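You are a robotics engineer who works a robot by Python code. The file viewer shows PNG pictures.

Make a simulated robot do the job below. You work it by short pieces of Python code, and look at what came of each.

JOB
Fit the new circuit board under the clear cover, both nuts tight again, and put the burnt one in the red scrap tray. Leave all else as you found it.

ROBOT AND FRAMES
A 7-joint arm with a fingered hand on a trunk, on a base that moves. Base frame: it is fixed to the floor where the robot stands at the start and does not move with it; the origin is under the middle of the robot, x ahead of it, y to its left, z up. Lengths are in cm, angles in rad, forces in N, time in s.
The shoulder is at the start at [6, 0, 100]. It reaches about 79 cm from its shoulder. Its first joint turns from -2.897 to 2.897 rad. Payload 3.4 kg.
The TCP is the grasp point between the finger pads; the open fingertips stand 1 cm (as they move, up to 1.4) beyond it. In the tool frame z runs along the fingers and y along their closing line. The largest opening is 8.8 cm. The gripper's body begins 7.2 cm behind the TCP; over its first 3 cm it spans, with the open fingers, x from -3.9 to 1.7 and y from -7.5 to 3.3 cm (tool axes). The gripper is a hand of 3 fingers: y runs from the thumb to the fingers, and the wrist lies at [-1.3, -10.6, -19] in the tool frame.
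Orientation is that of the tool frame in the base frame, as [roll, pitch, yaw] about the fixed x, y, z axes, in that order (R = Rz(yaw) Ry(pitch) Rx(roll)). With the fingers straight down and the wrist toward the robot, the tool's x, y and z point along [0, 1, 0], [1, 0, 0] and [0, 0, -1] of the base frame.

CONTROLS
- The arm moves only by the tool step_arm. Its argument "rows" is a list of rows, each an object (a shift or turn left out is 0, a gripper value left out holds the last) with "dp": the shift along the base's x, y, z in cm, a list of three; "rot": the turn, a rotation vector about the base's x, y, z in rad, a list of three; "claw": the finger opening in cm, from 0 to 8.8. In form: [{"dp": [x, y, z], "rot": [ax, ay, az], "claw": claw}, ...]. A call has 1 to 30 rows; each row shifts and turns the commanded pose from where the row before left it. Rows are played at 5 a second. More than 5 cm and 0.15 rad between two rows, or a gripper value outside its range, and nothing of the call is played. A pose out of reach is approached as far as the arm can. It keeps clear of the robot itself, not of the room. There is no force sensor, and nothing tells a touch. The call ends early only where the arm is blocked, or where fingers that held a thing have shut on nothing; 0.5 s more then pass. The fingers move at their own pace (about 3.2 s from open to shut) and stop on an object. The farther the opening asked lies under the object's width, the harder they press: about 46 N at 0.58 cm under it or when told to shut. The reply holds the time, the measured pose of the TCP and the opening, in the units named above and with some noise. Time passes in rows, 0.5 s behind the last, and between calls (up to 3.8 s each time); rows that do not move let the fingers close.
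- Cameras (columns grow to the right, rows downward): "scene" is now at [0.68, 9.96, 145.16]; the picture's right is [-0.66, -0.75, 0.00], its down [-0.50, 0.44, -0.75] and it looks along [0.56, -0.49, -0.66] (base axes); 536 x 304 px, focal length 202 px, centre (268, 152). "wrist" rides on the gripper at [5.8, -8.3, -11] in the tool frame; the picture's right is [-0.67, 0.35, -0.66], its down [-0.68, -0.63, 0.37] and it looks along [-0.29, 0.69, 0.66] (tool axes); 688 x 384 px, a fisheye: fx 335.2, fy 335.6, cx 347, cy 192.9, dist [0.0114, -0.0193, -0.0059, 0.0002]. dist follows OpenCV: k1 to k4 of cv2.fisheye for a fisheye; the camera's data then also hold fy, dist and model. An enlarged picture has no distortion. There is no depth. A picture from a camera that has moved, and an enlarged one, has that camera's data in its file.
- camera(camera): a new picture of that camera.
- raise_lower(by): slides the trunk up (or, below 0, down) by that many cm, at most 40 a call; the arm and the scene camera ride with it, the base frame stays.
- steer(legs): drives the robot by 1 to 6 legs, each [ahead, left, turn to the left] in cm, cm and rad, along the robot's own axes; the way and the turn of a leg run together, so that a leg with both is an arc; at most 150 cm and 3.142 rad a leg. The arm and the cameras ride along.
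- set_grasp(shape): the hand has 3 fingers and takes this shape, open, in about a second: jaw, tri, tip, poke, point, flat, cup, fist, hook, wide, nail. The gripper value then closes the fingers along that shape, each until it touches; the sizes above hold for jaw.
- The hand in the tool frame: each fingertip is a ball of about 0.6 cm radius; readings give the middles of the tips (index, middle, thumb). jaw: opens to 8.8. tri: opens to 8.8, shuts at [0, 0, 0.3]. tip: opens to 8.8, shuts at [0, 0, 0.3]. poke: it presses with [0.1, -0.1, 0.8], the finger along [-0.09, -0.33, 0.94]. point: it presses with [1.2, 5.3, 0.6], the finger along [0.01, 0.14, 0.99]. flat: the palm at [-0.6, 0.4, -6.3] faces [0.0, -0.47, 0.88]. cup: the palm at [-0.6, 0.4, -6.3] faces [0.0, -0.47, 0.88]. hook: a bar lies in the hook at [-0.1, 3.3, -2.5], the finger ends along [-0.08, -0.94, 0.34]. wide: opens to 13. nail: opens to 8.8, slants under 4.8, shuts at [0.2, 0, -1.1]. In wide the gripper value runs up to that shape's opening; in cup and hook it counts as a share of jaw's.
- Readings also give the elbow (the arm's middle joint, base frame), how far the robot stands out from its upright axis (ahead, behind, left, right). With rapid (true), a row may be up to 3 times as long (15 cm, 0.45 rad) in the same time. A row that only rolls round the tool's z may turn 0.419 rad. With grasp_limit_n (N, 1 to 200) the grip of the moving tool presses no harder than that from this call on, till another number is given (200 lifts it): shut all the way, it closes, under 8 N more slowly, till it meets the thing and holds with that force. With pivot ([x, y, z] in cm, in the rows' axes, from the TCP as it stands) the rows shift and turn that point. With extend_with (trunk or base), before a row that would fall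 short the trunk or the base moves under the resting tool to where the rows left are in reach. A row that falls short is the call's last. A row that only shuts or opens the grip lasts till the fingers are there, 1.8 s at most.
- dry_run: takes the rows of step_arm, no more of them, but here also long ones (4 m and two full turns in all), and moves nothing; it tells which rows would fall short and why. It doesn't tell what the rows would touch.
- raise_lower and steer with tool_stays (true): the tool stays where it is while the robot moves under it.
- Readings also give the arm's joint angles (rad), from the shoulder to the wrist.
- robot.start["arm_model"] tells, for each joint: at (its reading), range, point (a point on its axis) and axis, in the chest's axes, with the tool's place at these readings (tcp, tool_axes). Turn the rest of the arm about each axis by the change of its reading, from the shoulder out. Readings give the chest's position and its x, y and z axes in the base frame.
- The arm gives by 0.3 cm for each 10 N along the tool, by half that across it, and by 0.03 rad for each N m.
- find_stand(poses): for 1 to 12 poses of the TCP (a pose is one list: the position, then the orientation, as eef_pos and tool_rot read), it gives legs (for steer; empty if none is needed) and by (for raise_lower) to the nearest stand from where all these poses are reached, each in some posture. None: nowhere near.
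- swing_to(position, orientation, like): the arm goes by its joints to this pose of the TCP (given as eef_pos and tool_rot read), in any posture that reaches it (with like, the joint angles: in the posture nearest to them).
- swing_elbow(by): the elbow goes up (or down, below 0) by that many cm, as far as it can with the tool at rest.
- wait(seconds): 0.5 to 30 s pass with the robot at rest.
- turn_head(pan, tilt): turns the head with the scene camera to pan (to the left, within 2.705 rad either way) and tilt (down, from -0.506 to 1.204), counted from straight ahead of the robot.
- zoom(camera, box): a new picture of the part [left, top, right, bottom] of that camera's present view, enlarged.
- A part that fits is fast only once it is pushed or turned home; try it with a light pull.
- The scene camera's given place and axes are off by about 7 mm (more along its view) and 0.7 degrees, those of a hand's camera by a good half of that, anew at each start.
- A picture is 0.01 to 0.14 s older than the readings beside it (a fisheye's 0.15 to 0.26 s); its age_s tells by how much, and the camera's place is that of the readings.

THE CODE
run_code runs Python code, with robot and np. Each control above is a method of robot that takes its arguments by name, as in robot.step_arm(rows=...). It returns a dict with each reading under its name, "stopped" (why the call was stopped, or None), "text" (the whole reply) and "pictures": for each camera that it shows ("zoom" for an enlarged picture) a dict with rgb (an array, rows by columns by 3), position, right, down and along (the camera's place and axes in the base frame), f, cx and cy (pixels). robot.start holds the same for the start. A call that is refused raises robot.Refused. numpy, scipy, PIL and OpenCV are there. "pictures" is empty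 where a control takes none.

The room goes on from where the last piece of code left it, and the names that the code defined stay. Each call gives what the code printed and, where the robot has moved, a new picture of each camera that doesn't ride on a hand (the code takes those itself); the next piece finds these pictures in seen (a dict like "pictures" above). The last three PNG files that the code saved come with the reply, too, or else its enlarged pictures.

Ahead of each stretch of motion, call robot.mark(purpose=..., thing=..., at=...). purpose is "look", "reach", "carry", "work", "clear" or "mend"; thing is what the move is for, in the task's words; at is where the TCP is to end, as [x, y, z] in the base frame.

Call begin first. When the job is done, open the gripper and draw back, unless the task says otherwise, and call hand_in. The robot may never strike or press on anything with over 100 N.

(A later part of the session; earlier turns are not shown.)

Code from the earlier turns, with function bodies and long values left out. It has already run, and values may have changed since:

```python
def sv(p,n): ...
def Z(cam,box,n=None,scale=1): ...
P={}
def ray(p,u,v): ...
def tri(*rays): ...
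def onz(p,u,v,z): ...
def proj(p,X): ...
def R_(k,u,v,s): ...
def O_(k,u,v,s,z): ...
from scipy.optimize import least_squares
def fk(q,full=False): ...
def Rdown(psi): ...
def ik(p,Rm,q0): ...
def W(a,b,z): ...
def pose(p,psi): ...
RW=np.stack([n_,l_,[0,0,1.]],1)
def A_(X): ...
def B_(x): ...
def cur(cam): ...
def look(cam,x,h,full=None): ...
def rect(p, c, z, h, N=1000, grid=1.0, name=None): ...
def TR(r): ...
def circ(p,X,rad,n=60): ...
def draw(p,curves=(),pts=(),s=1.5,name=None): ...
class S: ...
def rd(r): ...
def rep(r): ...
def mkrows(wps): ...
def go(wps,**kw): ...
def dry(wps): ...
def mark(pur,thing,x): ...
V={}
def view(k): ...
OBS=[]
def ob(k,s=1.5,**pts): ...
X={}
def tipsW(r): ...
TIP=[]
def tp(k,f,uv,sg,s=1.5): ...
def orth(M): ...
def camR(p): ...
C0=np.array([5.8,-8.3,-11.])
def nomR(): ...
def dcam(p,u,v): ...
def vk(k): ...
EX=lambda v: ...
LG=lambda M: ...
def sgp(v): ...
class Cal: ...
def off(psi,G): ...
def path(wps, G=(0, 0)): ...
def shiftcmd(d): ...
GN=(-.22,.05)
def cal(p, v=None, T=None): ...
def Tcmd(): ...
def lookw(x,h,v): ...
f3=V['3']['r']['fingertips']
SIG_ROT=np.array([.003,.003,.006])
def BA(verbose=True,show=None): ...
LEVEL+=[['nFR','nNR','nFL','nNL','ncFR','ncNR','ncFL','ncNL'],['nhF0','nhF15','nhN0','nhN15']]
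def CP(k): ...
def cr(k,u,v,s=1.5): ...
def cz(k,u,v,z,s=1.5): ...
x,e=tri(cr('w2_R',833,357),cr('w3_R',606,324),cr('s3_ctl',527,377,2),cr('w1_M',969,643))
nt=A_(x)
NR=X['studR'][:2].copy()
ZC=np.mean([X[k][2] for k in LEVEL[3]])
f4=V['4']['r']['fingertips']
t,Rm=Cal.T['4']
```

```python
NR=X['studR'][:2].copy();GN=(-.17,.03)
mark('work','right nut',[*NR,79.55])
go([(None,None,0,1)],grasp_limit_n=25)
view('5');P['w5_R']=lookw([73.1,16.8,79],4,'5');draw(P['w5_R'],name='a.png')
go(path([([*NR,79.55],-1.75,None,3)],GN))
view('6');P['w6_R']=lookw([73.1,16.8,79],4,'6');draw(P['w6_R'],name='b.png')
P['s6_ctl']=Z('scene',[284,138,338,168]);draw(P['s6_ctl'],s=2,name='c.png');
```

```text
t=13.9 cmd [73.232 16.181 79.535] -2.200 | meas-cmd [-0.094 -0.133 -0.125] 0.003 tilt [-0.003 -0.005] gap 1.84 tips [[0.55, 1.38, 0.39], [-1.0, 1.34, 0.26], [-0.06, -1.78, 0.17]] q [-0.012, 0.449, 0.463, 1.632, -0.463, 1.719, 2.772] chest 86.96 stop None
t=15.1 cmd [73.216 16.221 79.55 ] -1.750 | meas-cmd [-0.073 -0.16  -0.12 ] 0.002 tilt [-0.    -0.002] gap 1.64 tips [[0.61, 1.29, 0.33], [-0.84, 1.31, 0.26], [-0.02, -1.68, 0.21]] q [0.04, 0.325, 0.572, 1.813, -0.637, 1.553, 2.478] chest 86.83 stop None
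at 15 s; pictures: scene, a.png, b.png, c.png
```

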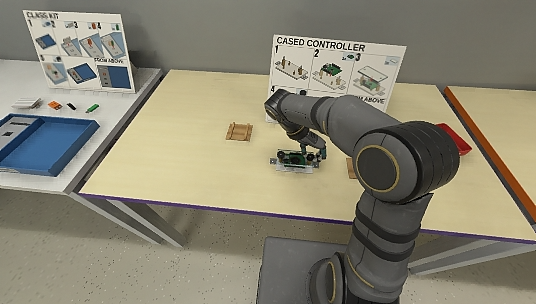

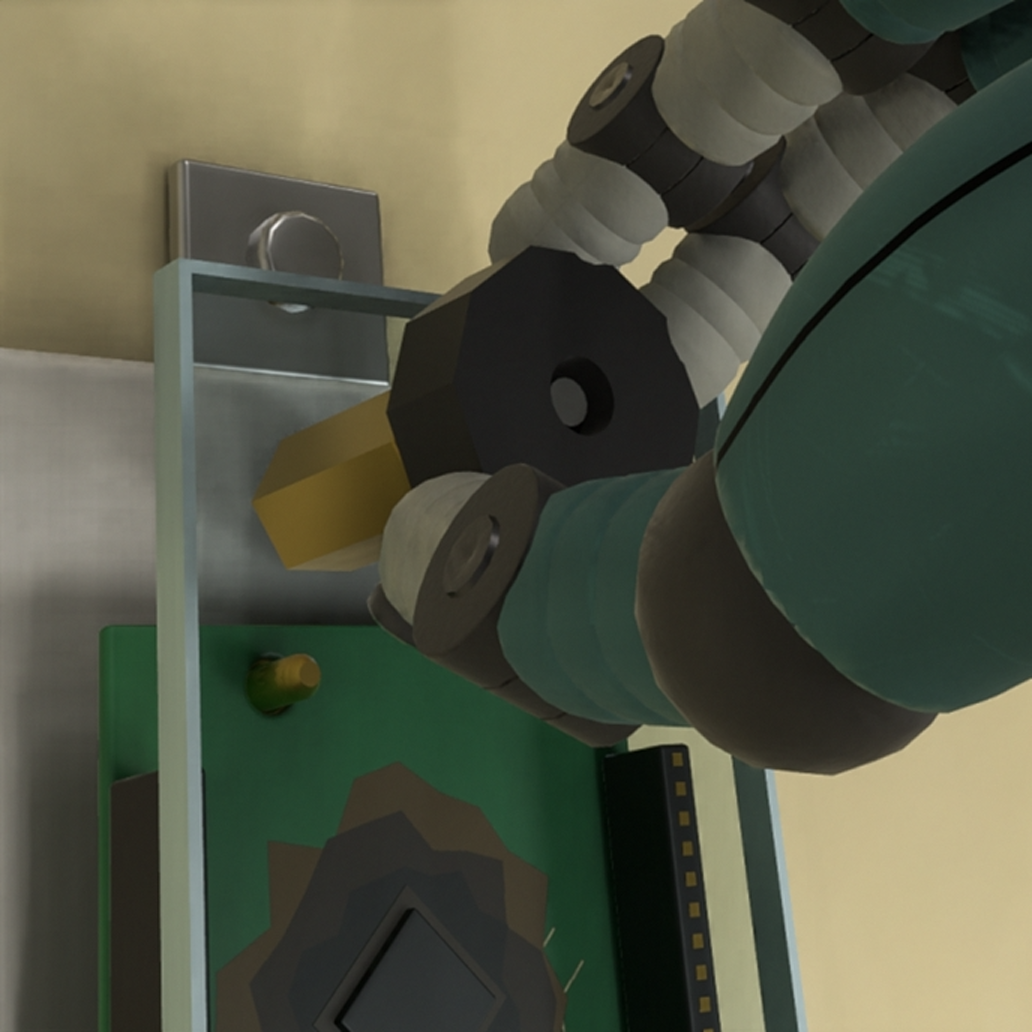

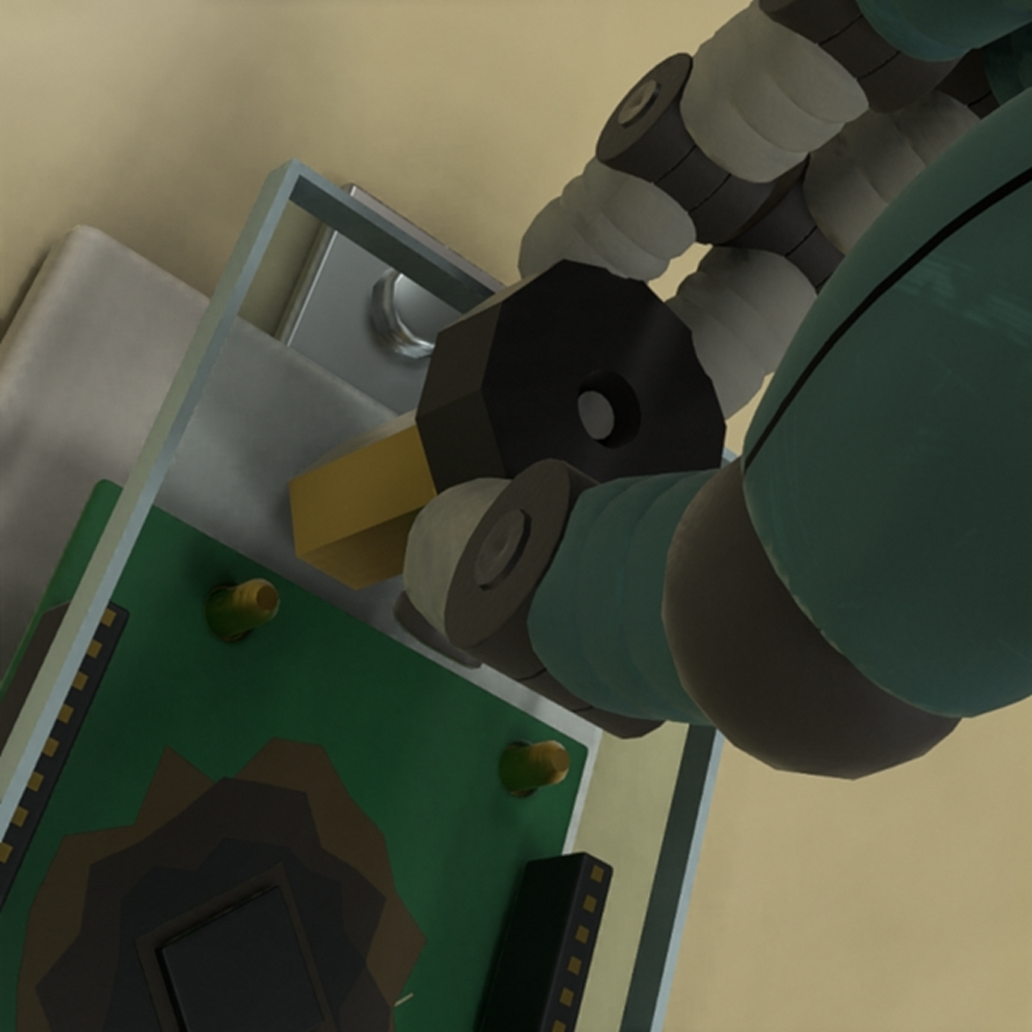

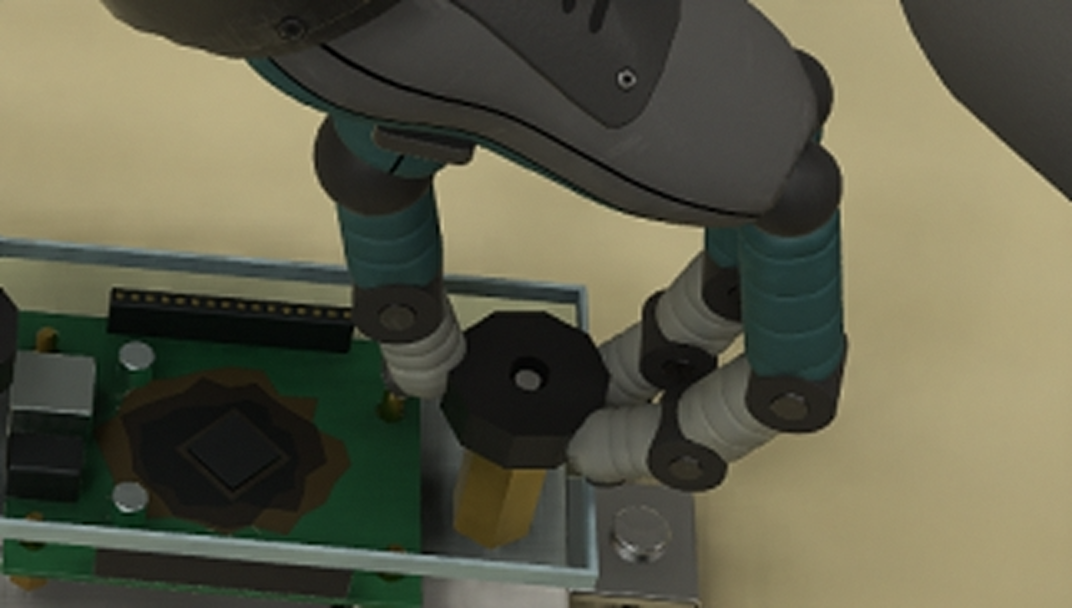

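```python
def nutpic(v):
    P['w'+v+'_n']=Z('wrist',[285,175,395,285]);return P['w'+v+'_n']
nutpic('6')
go(path([([*NR,79.6],0.15,None,13)],GN),grasp_limit_n=15)
view('7');P['w7_R']=lookw([73.1,17.5,78.5],5,'7');draw(P['w7_R'],name='a.png')
draw(P['w6_n'],name='b.png');draw(nutpic('7'),name='c.png');
```

```text
t=18.4 cmd [72.988 16.385 79.6  ] 0.150 | meas-cmd [-0.072  0.231 -0.01 ] 0.005 tilt [0.007 0.   ] gap 1.61 tips [[0.5, 1.17, 0.25], [-0.94, 1.49, 0.31], [0.03, -1.52, 0.21]] q [-0.279, -0.264, -0.098, 2.426, -0.133, 0.328, 0.138] chest 86.83 stop None
at 18 s; pictures: scene, a.png, b.png, c.png
```

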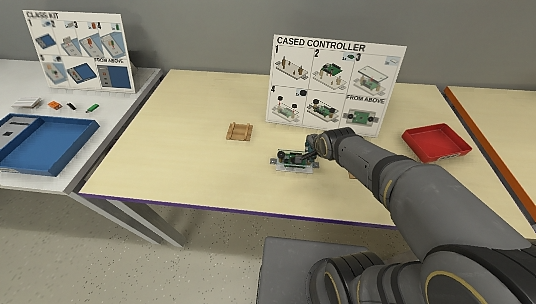

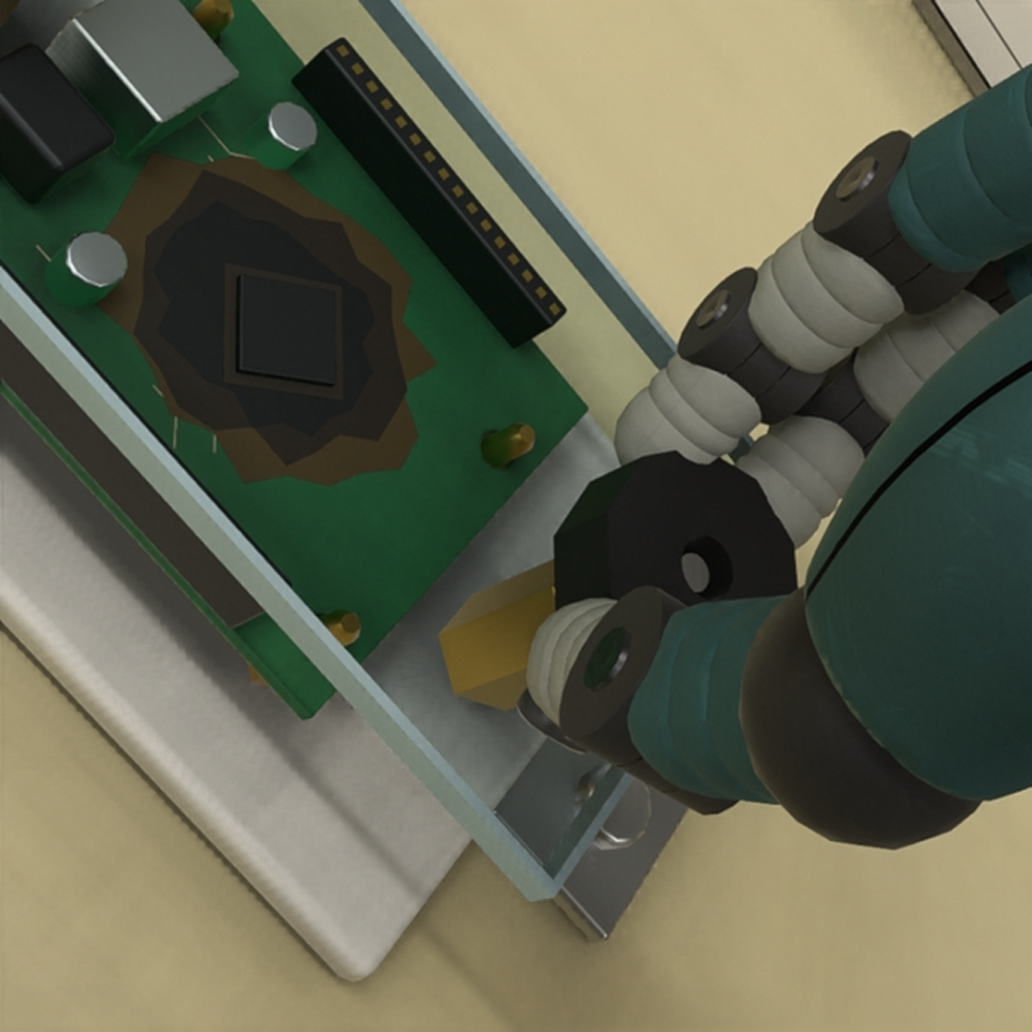

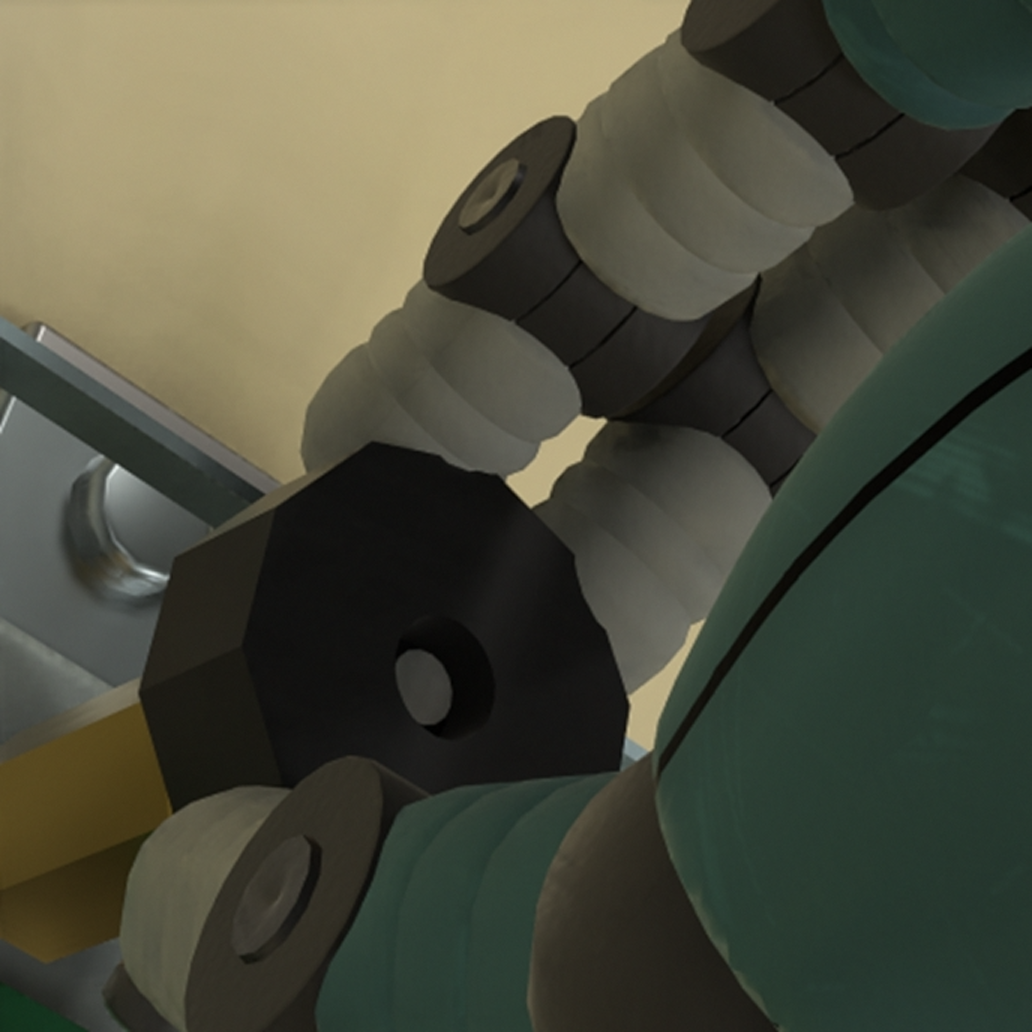

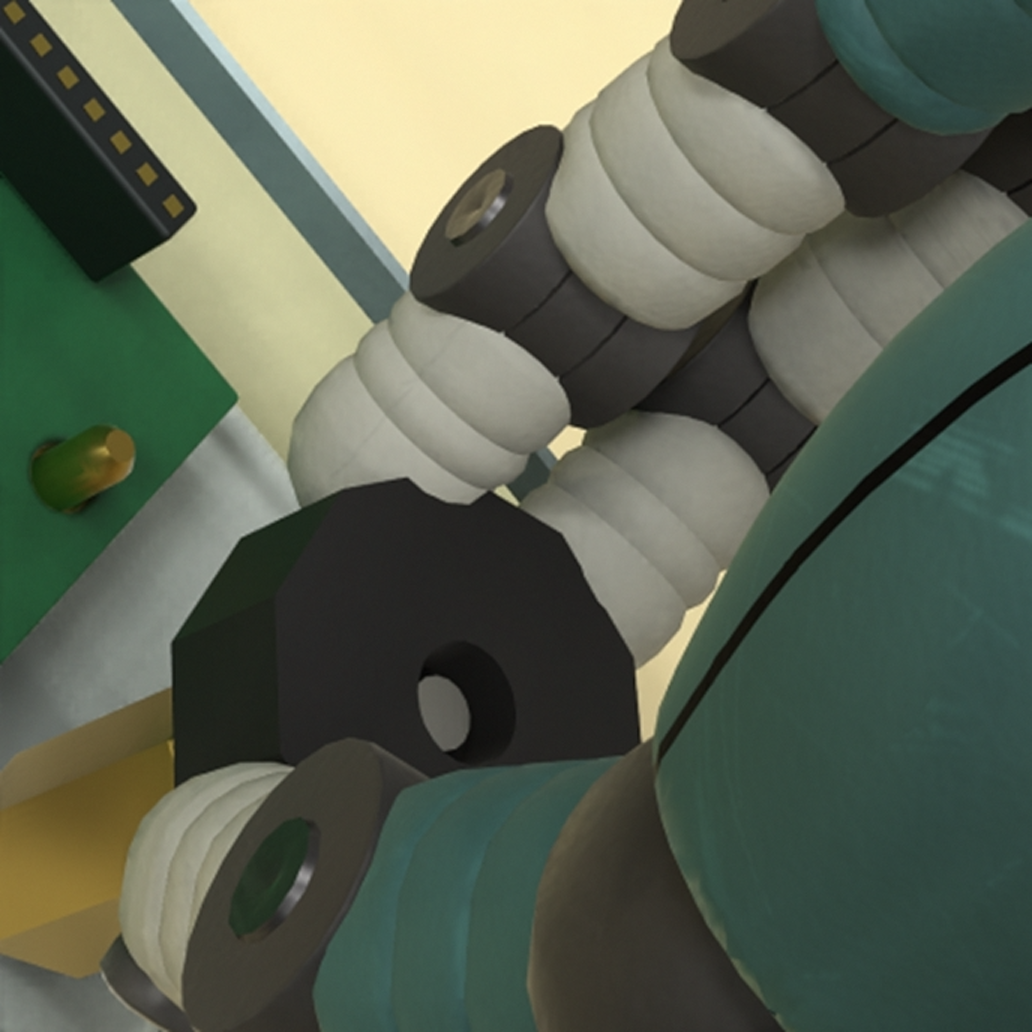

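```python
def pnp(v,pr=True,useprior=True):
    O=[(X[n],dcam(P[k],u,vv),n) for k,n,u,vv in OBS if k[0]=='w' and vk(k)==v and n in X]
    t,Rm=TR(V[v]['r']);Rc=camR(P['w'+v])@Cal.Rn.T;tc=P['w'+v]['position']-Rc@C0
    t0,R0=A_((t+tc)/2),RW.T@orth(Rm+Rc)
    Xs=np.array([o[0] for o in O]);D=np.array([o[1] for o in O])
    def f(x,det=False):
        R1=EX(x[3:])@R0;y=(Xs-(t0+x[:3]+R1@Cal.c))@(R1@Cal.Rc);L=np.linalg.norm(y,axis=1);e=y/L[:,None]-D
        if det: return np.linalg.norm(e,axis=1)*L
        return np.r_[e.ravel()/.0008,x[:3]/.15,x[3:]/np.array([.004,.004,.012])]
    x=least_squares(f,np.zeros(6),loss='soft_l1',f_scale=2).x
    Cal.T[v]=(t0+x[:3],EX(x[3:])@R0)
    if pr: print(v,'T-cmd',Cal.T[v][0]-V[v]['cmd'],'rot',LG(Cal.T[v][1]@Rdown(V[v]['psi']).T),'T-read',x[:3],'res',dict(zip([o[2] for o in O],f(x,True).round(3).tolist())))
    return Cal.T[v]
ob('w5_R',pinFR=(305,673),covFR=(179,258),tabRf=(185,159),tabRn=(378,192),brdFR=(113,626))
ob('w6_R',pinFR=(266,597),pinNR=(556,760),covFR=(295,158),tabRf=(353,184),brdFR=(108,479),hN15=(597,873),brdNR=(587,746))
ob('w7_R',pinFR=(526,435),pinNR=(349,624),hF0=(343,50),hF15=(553,310),brdFR=(588,408),brdNR=(313,715),covNR=(555,893),tabRn=(606,938))
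ob('w2_R',brdNR=(685,679))
for v in '567':
    t,Rm=pnp(v);print((X['nutR']-t)@Rm);V[v]['free']=False
BA(show=('stud','cov','nut'))
for v in '4567':
    t,Rm=Cal.T[v];print((X['nutR']-t)@Rm)
```

```text
5 T-cmd [-0.078 -0.104 -0.111] rot [-0.001  0.004 -0.002] T-read [-0.003 -0.008 -0.018] res {'pinFR': 0.01, 'covFR': 0.006, 'tabRf': 0.013, 'tabRn': 0.004, 'brdFR': 0.007}
[-0.17  -0.047 -0.222]
6 T-cmd [-0.022 -0.111 -0.07 ] rot [-0.001  0.001 -0.009] T-read [0.078 0.029 0.003] res {'pinFR': 0.01, 'pinNR': 0.014, 'covFR': 0.006, 'tabRf': 0.002, 'brdFR': 0.011, 'hN15': 0.005}
[-0.166 -0.077 -0.166]
7 T-cmd [ 0.068  0.2   -0.048] rot [-0.009 -0.009 -0.007] T-read [ 0.147 -0.034 -0.053] res {'pinFR': 0.02, 'pinNR': 0.023, 'hF0': 0.019, 'hF15': 0.007, 'brdFR': 0.028, 'covNR': 0.005, 'tabRn': 0.01}
[-0.365 -0.063 -0.091]
cost 62.59058842680193 mount [-0.099 -0.897 -1.074 -0.001 -0.002 -0.003] sd [0.058 0.054 0.052 0.002 0.002 0.004] 
scene [-1.029 -0.626  0.271  0.     0.008  0.006] cmdoff [-0.055 -0.043 -0.021]
0 [ 0.056 -0.204  0.031  0.002 -0.001 -0.002] None
1 [ 0.047 -0.01  -0.036  0.001  0.    -0.002] (array([-0.014, -0.014, -0.06 ]), array([-0.001, -0.001, -0.002]))
2 [-0.061 -0.026 -0.034  0.     0.     0.004] (array([-0.046, -0.009, -0.009]), array([-0.004, -0.005,  0.006]))
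3 [ 0.041  0.005 -0.002 -0.003 -0.004  0.018] (array([-0.026, -0.137,  0.035]), array([-0.003, -0.001,  0.016]))
4 [-0.113  0.083  0.064  0.     0.001  0.001] (array([-0.156, -0.03 , -0.054]), array([-0.004,  0.004,  0.005]))
5 [-0.031 -0.008  0.     0.003  0.    -0.002] (array([-0.105, -0.104, -0.094]), array([-0.002,  0.003,  0.002]))
6 [ 0.044  0.028  0.014 -0.     0.001 -0.007] (array([-0.056, -0.112, -0.059]), array([-0.001,  0.001, -0.005]))
7 [ 0.085 -0.043 -0.032 -0.004 -0.001 -0.008] (array([ 0.007,  0.192, -0.028]), array([-0.005, -0.008, -0.003]))
covFL [75.85  26.798 78.377]
covFR [75.909 15.003 78.352]
covNL [70.072 26.765 78.418]
covNR [70.122 15.006 78.388]
nutR [73.008 16.209 79.65 ]
studL [72.972 25.591 79.445]
studR [73.005 16.214 79.452]
[('s1_ctl', 'covNL', 0.06), ('s1_ctl', 'covNR', 0.043), ('s2_ctl', 'tabLn', 0.052), ('s2_ctl', 'covNR', 0.066), ('w1_ctl', 'tabRf', 0.044), ('s3_ctl', 'tabRf', 0.048), ('s1b_new', 'ncFL', 0.041), ('w1_th', 'tip', 0.052), ('w2_ix', 'tip', 0.041), ('w2_th', 'tip', 0.045), ('s2_ctl', 'tip', 0.084), ('s3_ctl', 'tip', 0.103), ('s4_ctl', 'tip', 0.088), ('s4_ctl', 'tip', 0.102), ('w4_R', 'tip', 0.063), ('w4_R', 'tip', 0.057)]
[-0.089 -0.006 -0.168]
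[-0.174 -0.037 -0.208]
[-0.169 -0.07  -0.158]
[-0.366 -0.041 -0.076]
at 18 s; pictures: none, as the robot has not moved
```

```python
NR=X['studR'][:2].copy()
w=path([([NR[0],NR[1]-.08,79.68],2.55,None,17)],GN)
dry(w)
go(w)
view('8');P['w8_R']=lookw([73.1,18.5,78.5],5.5,'8');draw(P['w8_R'],name='a.png')
draw(nutpic('8'),name='b.png')
P['s8_ctl']=Z('scene',[284,138,338,168]);draw(P['s8_ctl'],s=2,name='c.png');
```

```text
every row is in reach
fingertips at the last pose, as now bent (base frame): [[72.7, -11.0, 79.2], [73.7, -9.9, 79.2], [74.7, -13.0, 79.3]]
t=22.1 cmd [72.935 15.977 79.68 ] 2.550 | meas-cmd [-0.183 -0.315 -0.23 ] -0.003 tilt [-0.005  0.006] gap 1.71 tips [[0.5, 1.17, 0.25], [-0.98, 1.62, 0.35], [-0.13, -1.48, 0.2]] q [-0.571, 0.545, -0.714, 1.581, 0.609, 1.773, -2.793] chest 87.06 stop None
at 22 s; pictures: scene, a.png, b.png, c.png
```

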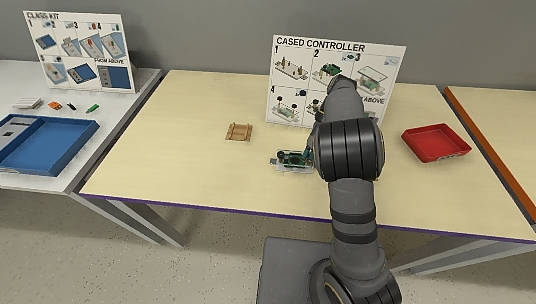

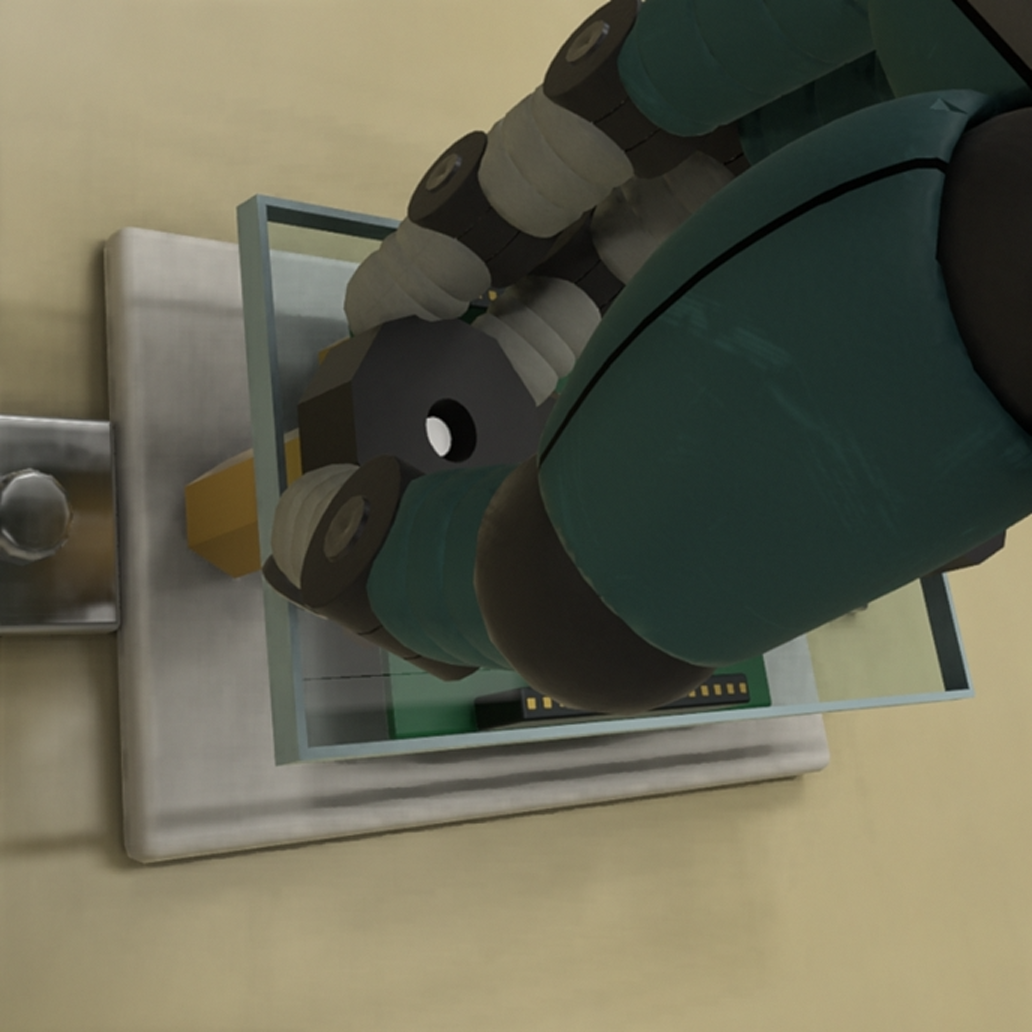

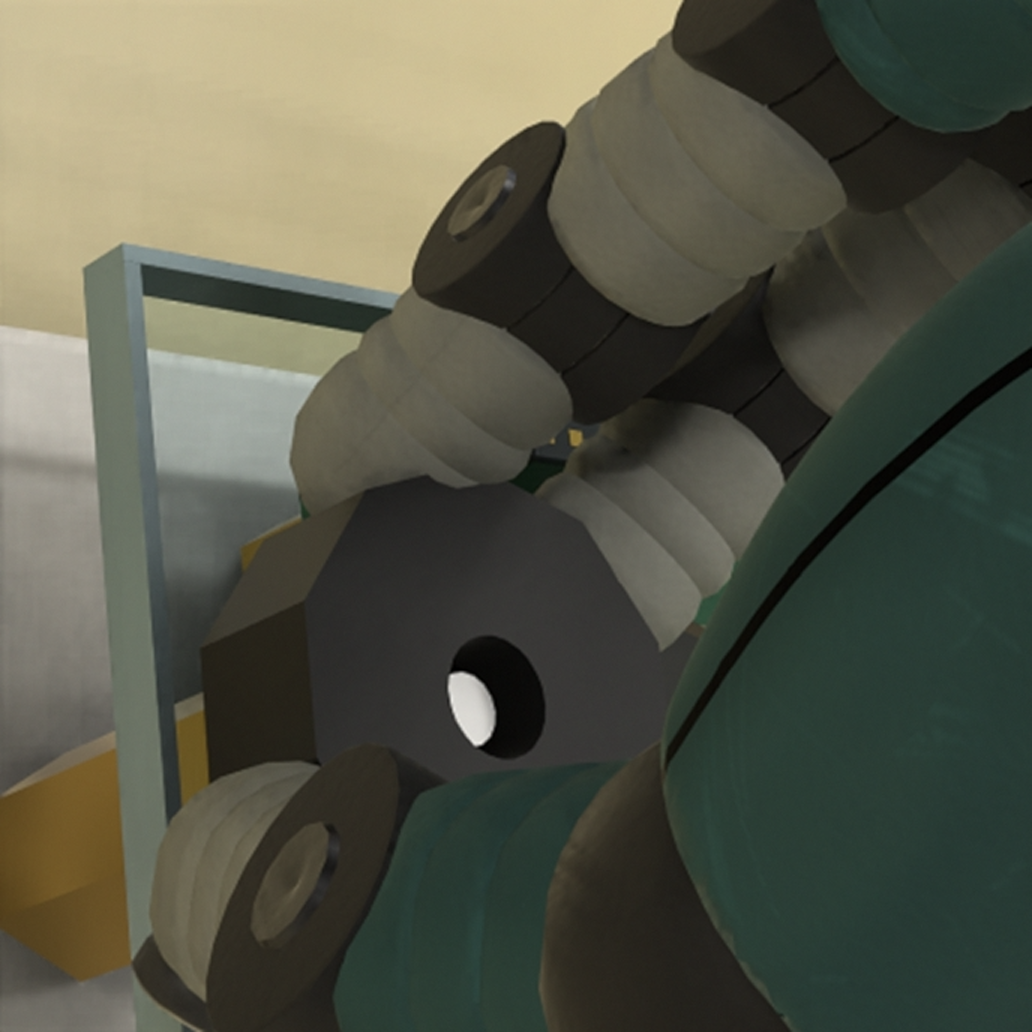

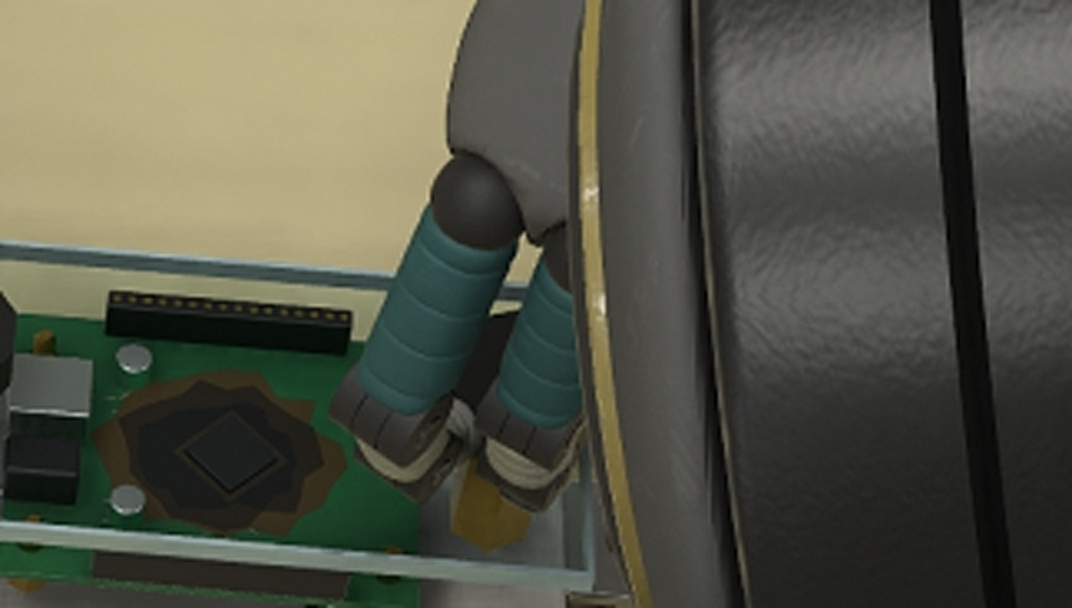

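```python
ob('w8_R',covNR=(258,194),covFR=(298,762),covFL=(975,696),hF15=(531,704),hF0=(743,688),hN0=(493,296))
t,Rm=pnp('8');print((X['nutR']-t)@Rm);V['8']['free']=False
go([(S.p+[0,0,.4],None,None,2)],grasp_limit_n=8)
view('9');P['w9_R']=lookw([73.1,18.5,78.5],5.5,'9');draw(P['w9_R'],name='a.png')
draw(nutpic('9'),name='b.png');
```

```text
8 T-cmd [-0.206 -0.11  -0.235] rot [ 0.011  0.007 -0.056] T-read [-0.002  0.153 -0.066] res {'covNR': 0.012, 'covFR': 0.008, 'covFL': 0.037, 'hF15': 0.008, 'hF0': 0.015, 'hN0': 2.624}
[-0.442 -0.013 -0.203]
t=23.2 cmd [72.935 15.977 80.08 ] 2.550 | meas-cmd [-0.022 -0.177 -0.29 ] 0.000 tilt [-0.     0.004] gap 1.71 tips [[0.59, 1.3, 0.32], [-0.79, 1.51, 0.41], [0.0, -1.49, 0.22]] q [-0.513, 0.515, -0.627, 1.58, 0.571, 1.754, -2.763] chest 87.06 stop None
at 23 s; pictures: scene, a.png, b.png
```

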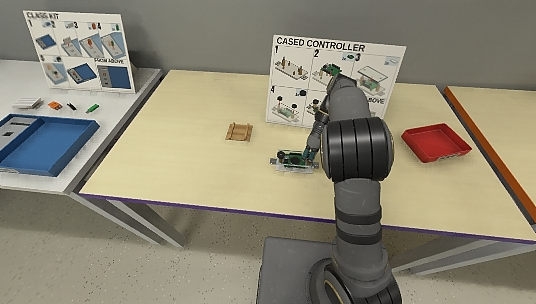

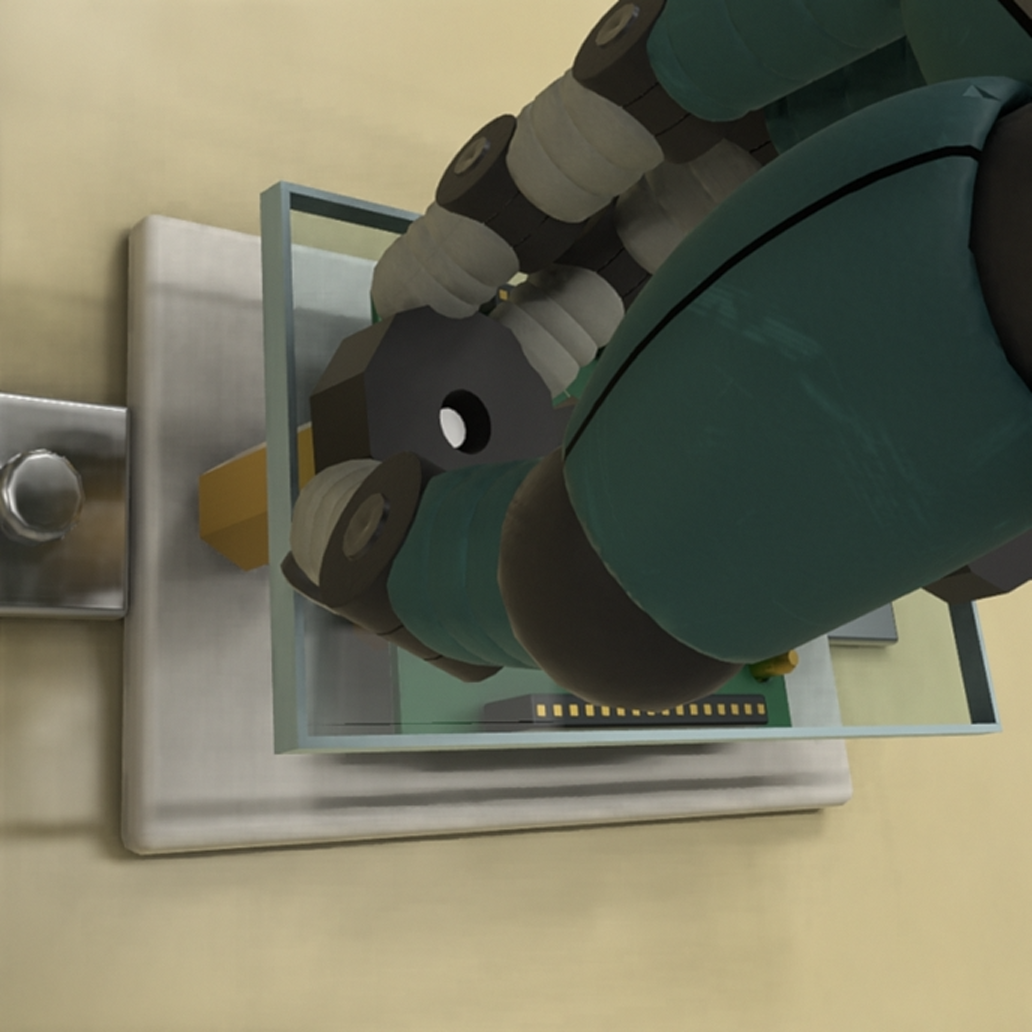

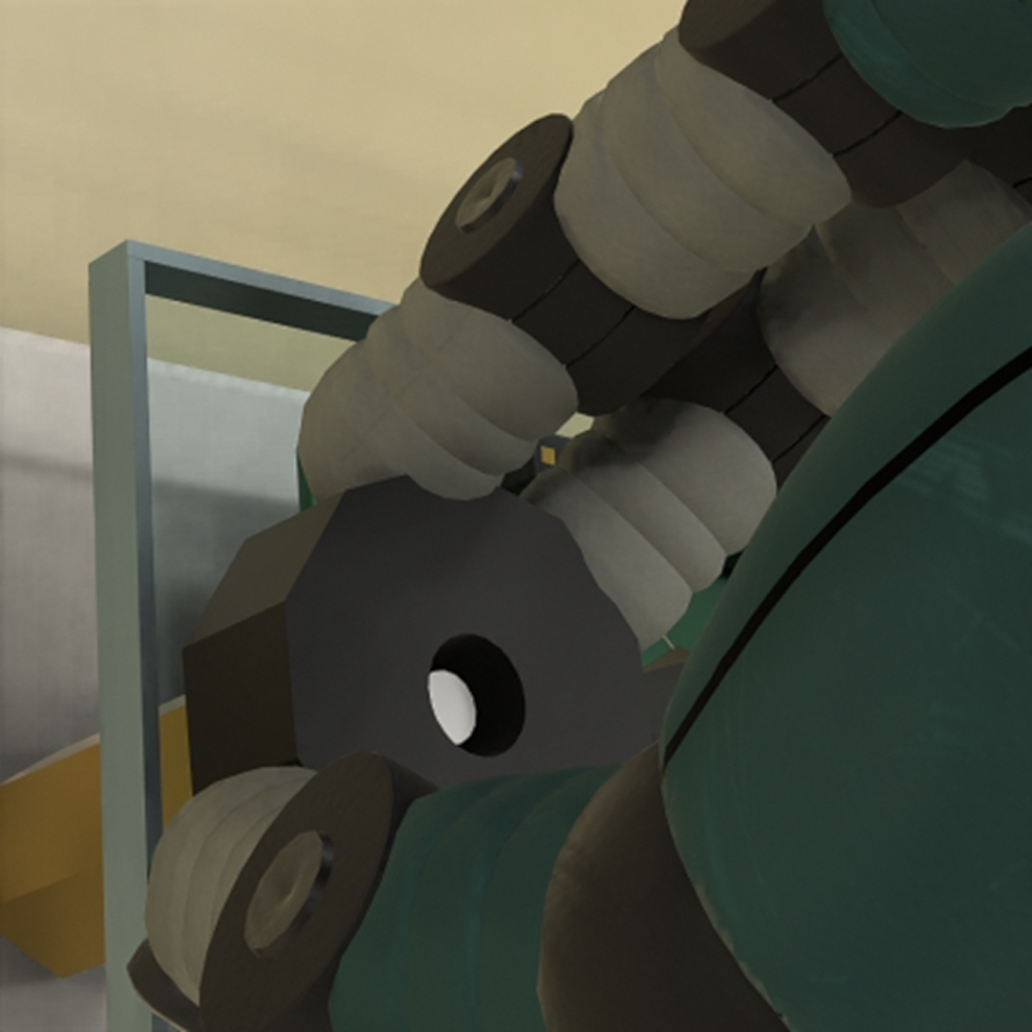

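```python
OBS[:]=[o for o in OBS if not(o[0]=='w8_R')]
def rollback(psi1,claw=4.3,step=.34):
    d=psi1-S.psi;n=int(np.ceil(abs(d)/step))+1
    w=np.ones(n);w[0]=w[-1]=.5;w=np.cumsum(w)/w.sum()
    return [(None,None,claw,1)]+[(None,S.psi+d*k,None,1) for k in w]
w=rollback(-2.05)+[(np.array([*NR,79.72])-off(-2.2,GN),-2.2,3.4,2),(None,None,0,1)]
go(w,grasp_limit_n=10)
view('10');draw(nutpic('10'),name='a.png');
```

```text
t=29.8 cmd [73.16  16.139 79.72 ] -2.200 | meas-cmd [ 0.044 -0.205 -0.12 ] -0.003 tilt [-0.004 -0.003] gap 1.87 tips [[0.57, 1.19, 0.35], [-0.98, 1.56, 0.26], [-0.01, -1.64, 0.15]] q [0.182, 0.508, 0.716, 1.627, -0.548, 1.766, 2.852] chest 87.05 stop None
at 30 s; pictures: scene, a.png
```

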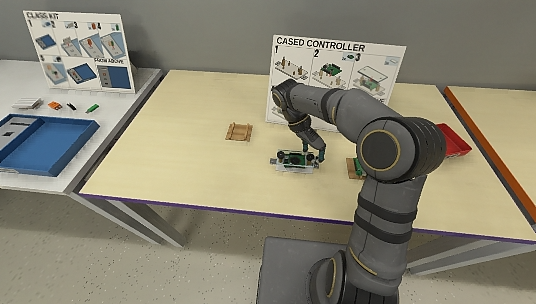

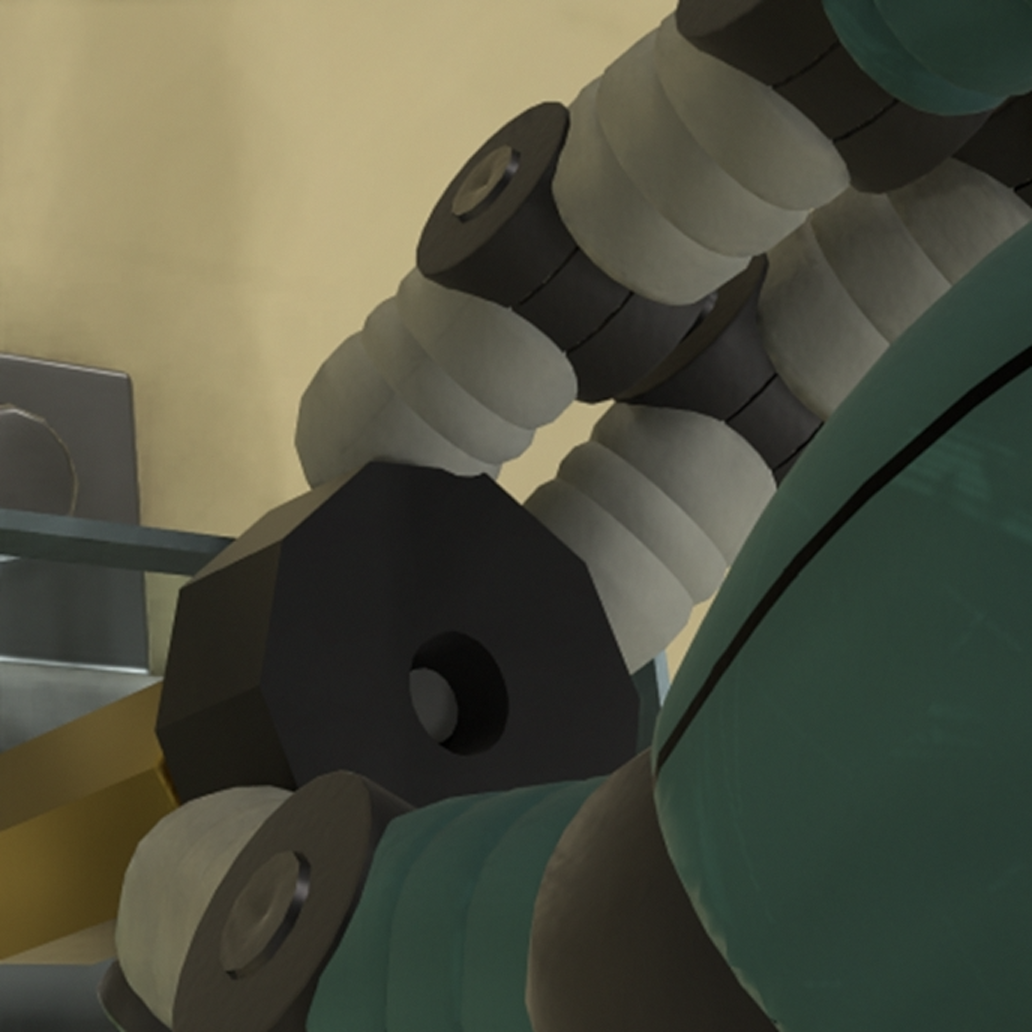

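```python
def ff(psi):
    k=[-2.2,-1,.15,1.3,2.55]
    return np.array([np.interp(psi,k,[-.03,0,-.02,-.04,-.08]),np.interp(psi,k,[-.14,-.02,.13,0,-.18]),np.interp(psi,k,[-.11,0,0,-.08,-.2])])
def comp(w): return [(p-ff(ps),ps,c,n) for p,ps,c,n in w]
GN=(-.24,.0)
w=comp(path([([*NR,79.8],1.66,None,26),([*NR,80.15],2.2,None,4)],GN))
go(w)
view('11');draw(nutpic('11'),name='a.png');P['w11_R']=lookw([73.1,18.5,78.5],5.5,'11');draw(P['w11_R'],name='b.png');
```

```text
t=36.3 cmd [72.88  16.203 80.316] 2.200 | meas-cmd [-0.078 -0.2   -0.676] 0.000 tilt [0.003 0.004] gap 1.8 tips [[0.52, 1.35, 0.3], [-0.84, 1.63, 0.38], [-0.13, -1.6, 0.18]] q [-0.569, 0.449, -0.744, 1.702, 0.723, 1.646, -2.546] chest 87.01 stop None
at 36 s; pictures: scene, a.png, b.png
```

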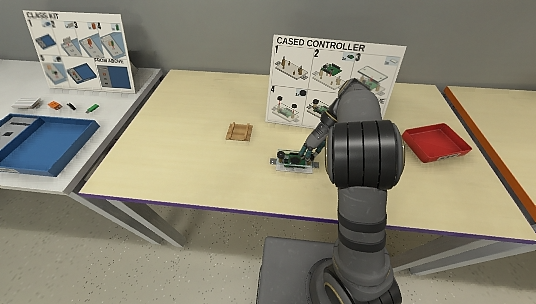

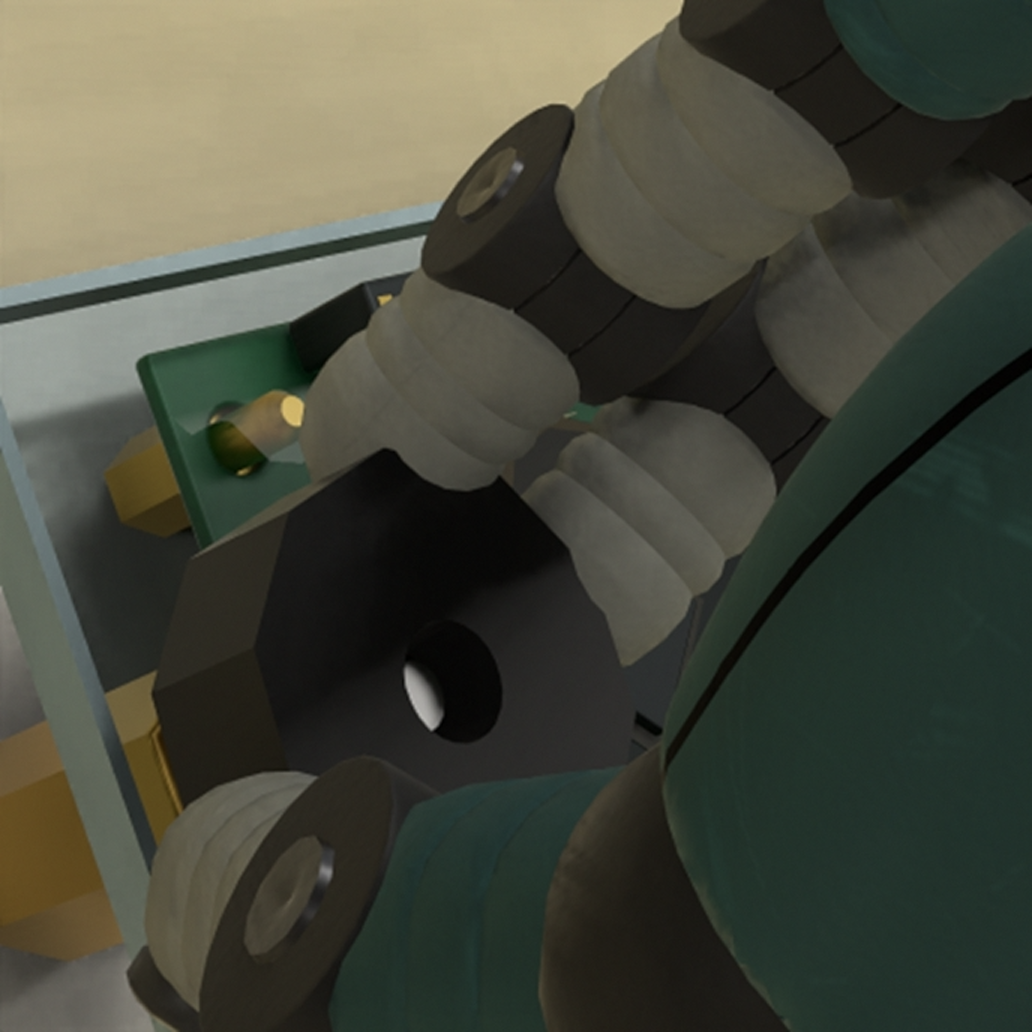

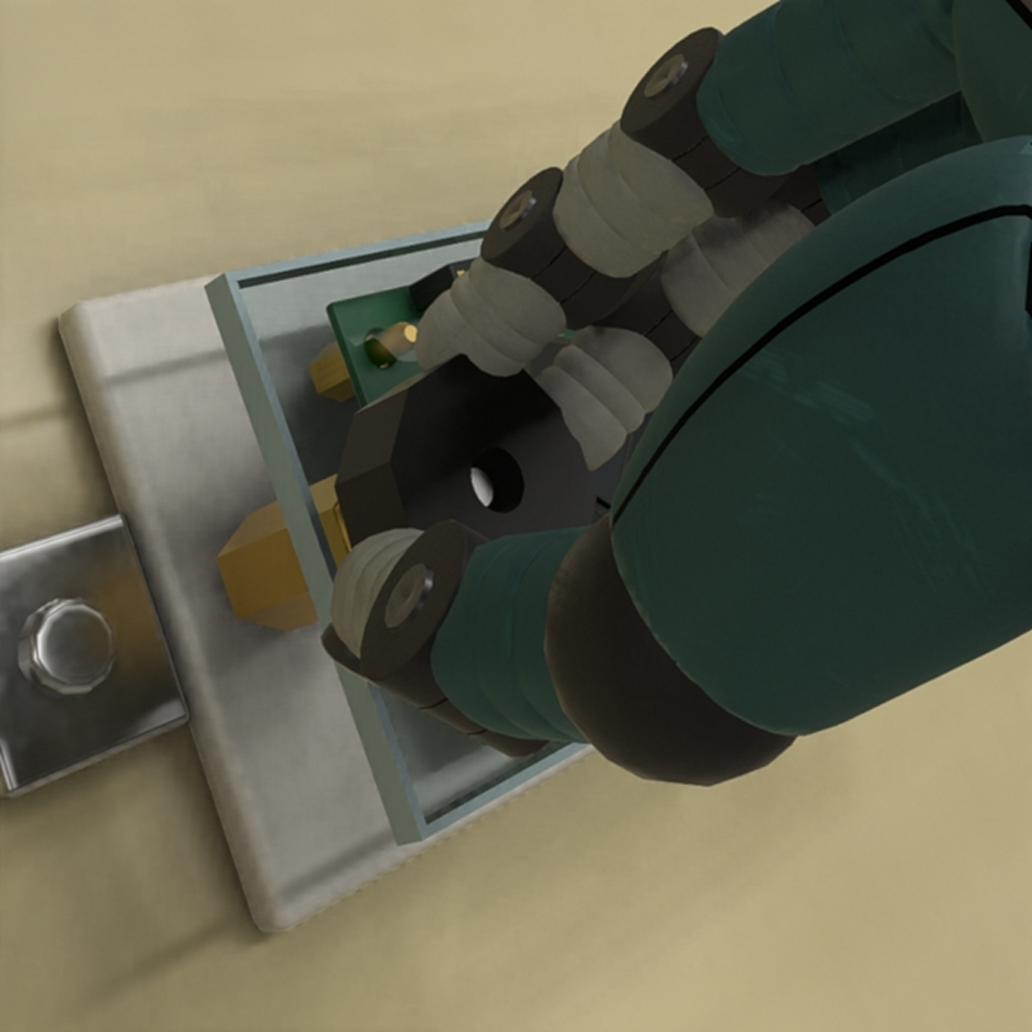

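```python
def regrip(N,psi,z,lim=10):
    s=np.sign(psi-S.psi)
    w=rollback(psi-s*.15)+[(np.array([*N,z])-off(psi,GN)-ff(psi),psi,3.4,2),(None,None,0,1)]
    return go(w,grasp_limit_n=lim)
regrip(NR,-2.15,79.65)
view('12');draw(nutpic('12'),name='a.png')
if not S.r['stopped']:
    go(comp(path([([*NR,79.85],1.71,None,26),([*NR,80.1],2.25,None,4)],GN)))
    view('13');draw(nutpic('13'),name='b.png')
```

```text
t=42.7 cmd [73.234 16.218 79.755] -2.150 | meas-cmd [ 0.154 -0.126 -0.315] 0.000 tilt [ 0.001 -0.   ] gap 1.72 tips [[0.55, 1.42, 0.29], [-1.03, 1.57, 0.39], [0.04, -1.65, 0.25]] q [0.176, 0.492, 0.714, 1.644, -0.565, 1.745, 2.812] chest 87.01 stop None
t=49.2 cmd [72.889 16.2   80.271] 2.250 | meas-cmd [-0.064 -0.285 -0.571] 0.002 tilt [ 0.003 -0.001] gap 1.57 tips [[0.55, 1.42, 0.29], [-0.93, 1.59, 0.45], [0.06, -1.43, 0.29]] q [-0.553, 0.456, -0.717, 1.681, 0.695, 1.662, -2.569] chest 87.01 stop None
at 49 s; pictures: scene, a.png, b.png
```

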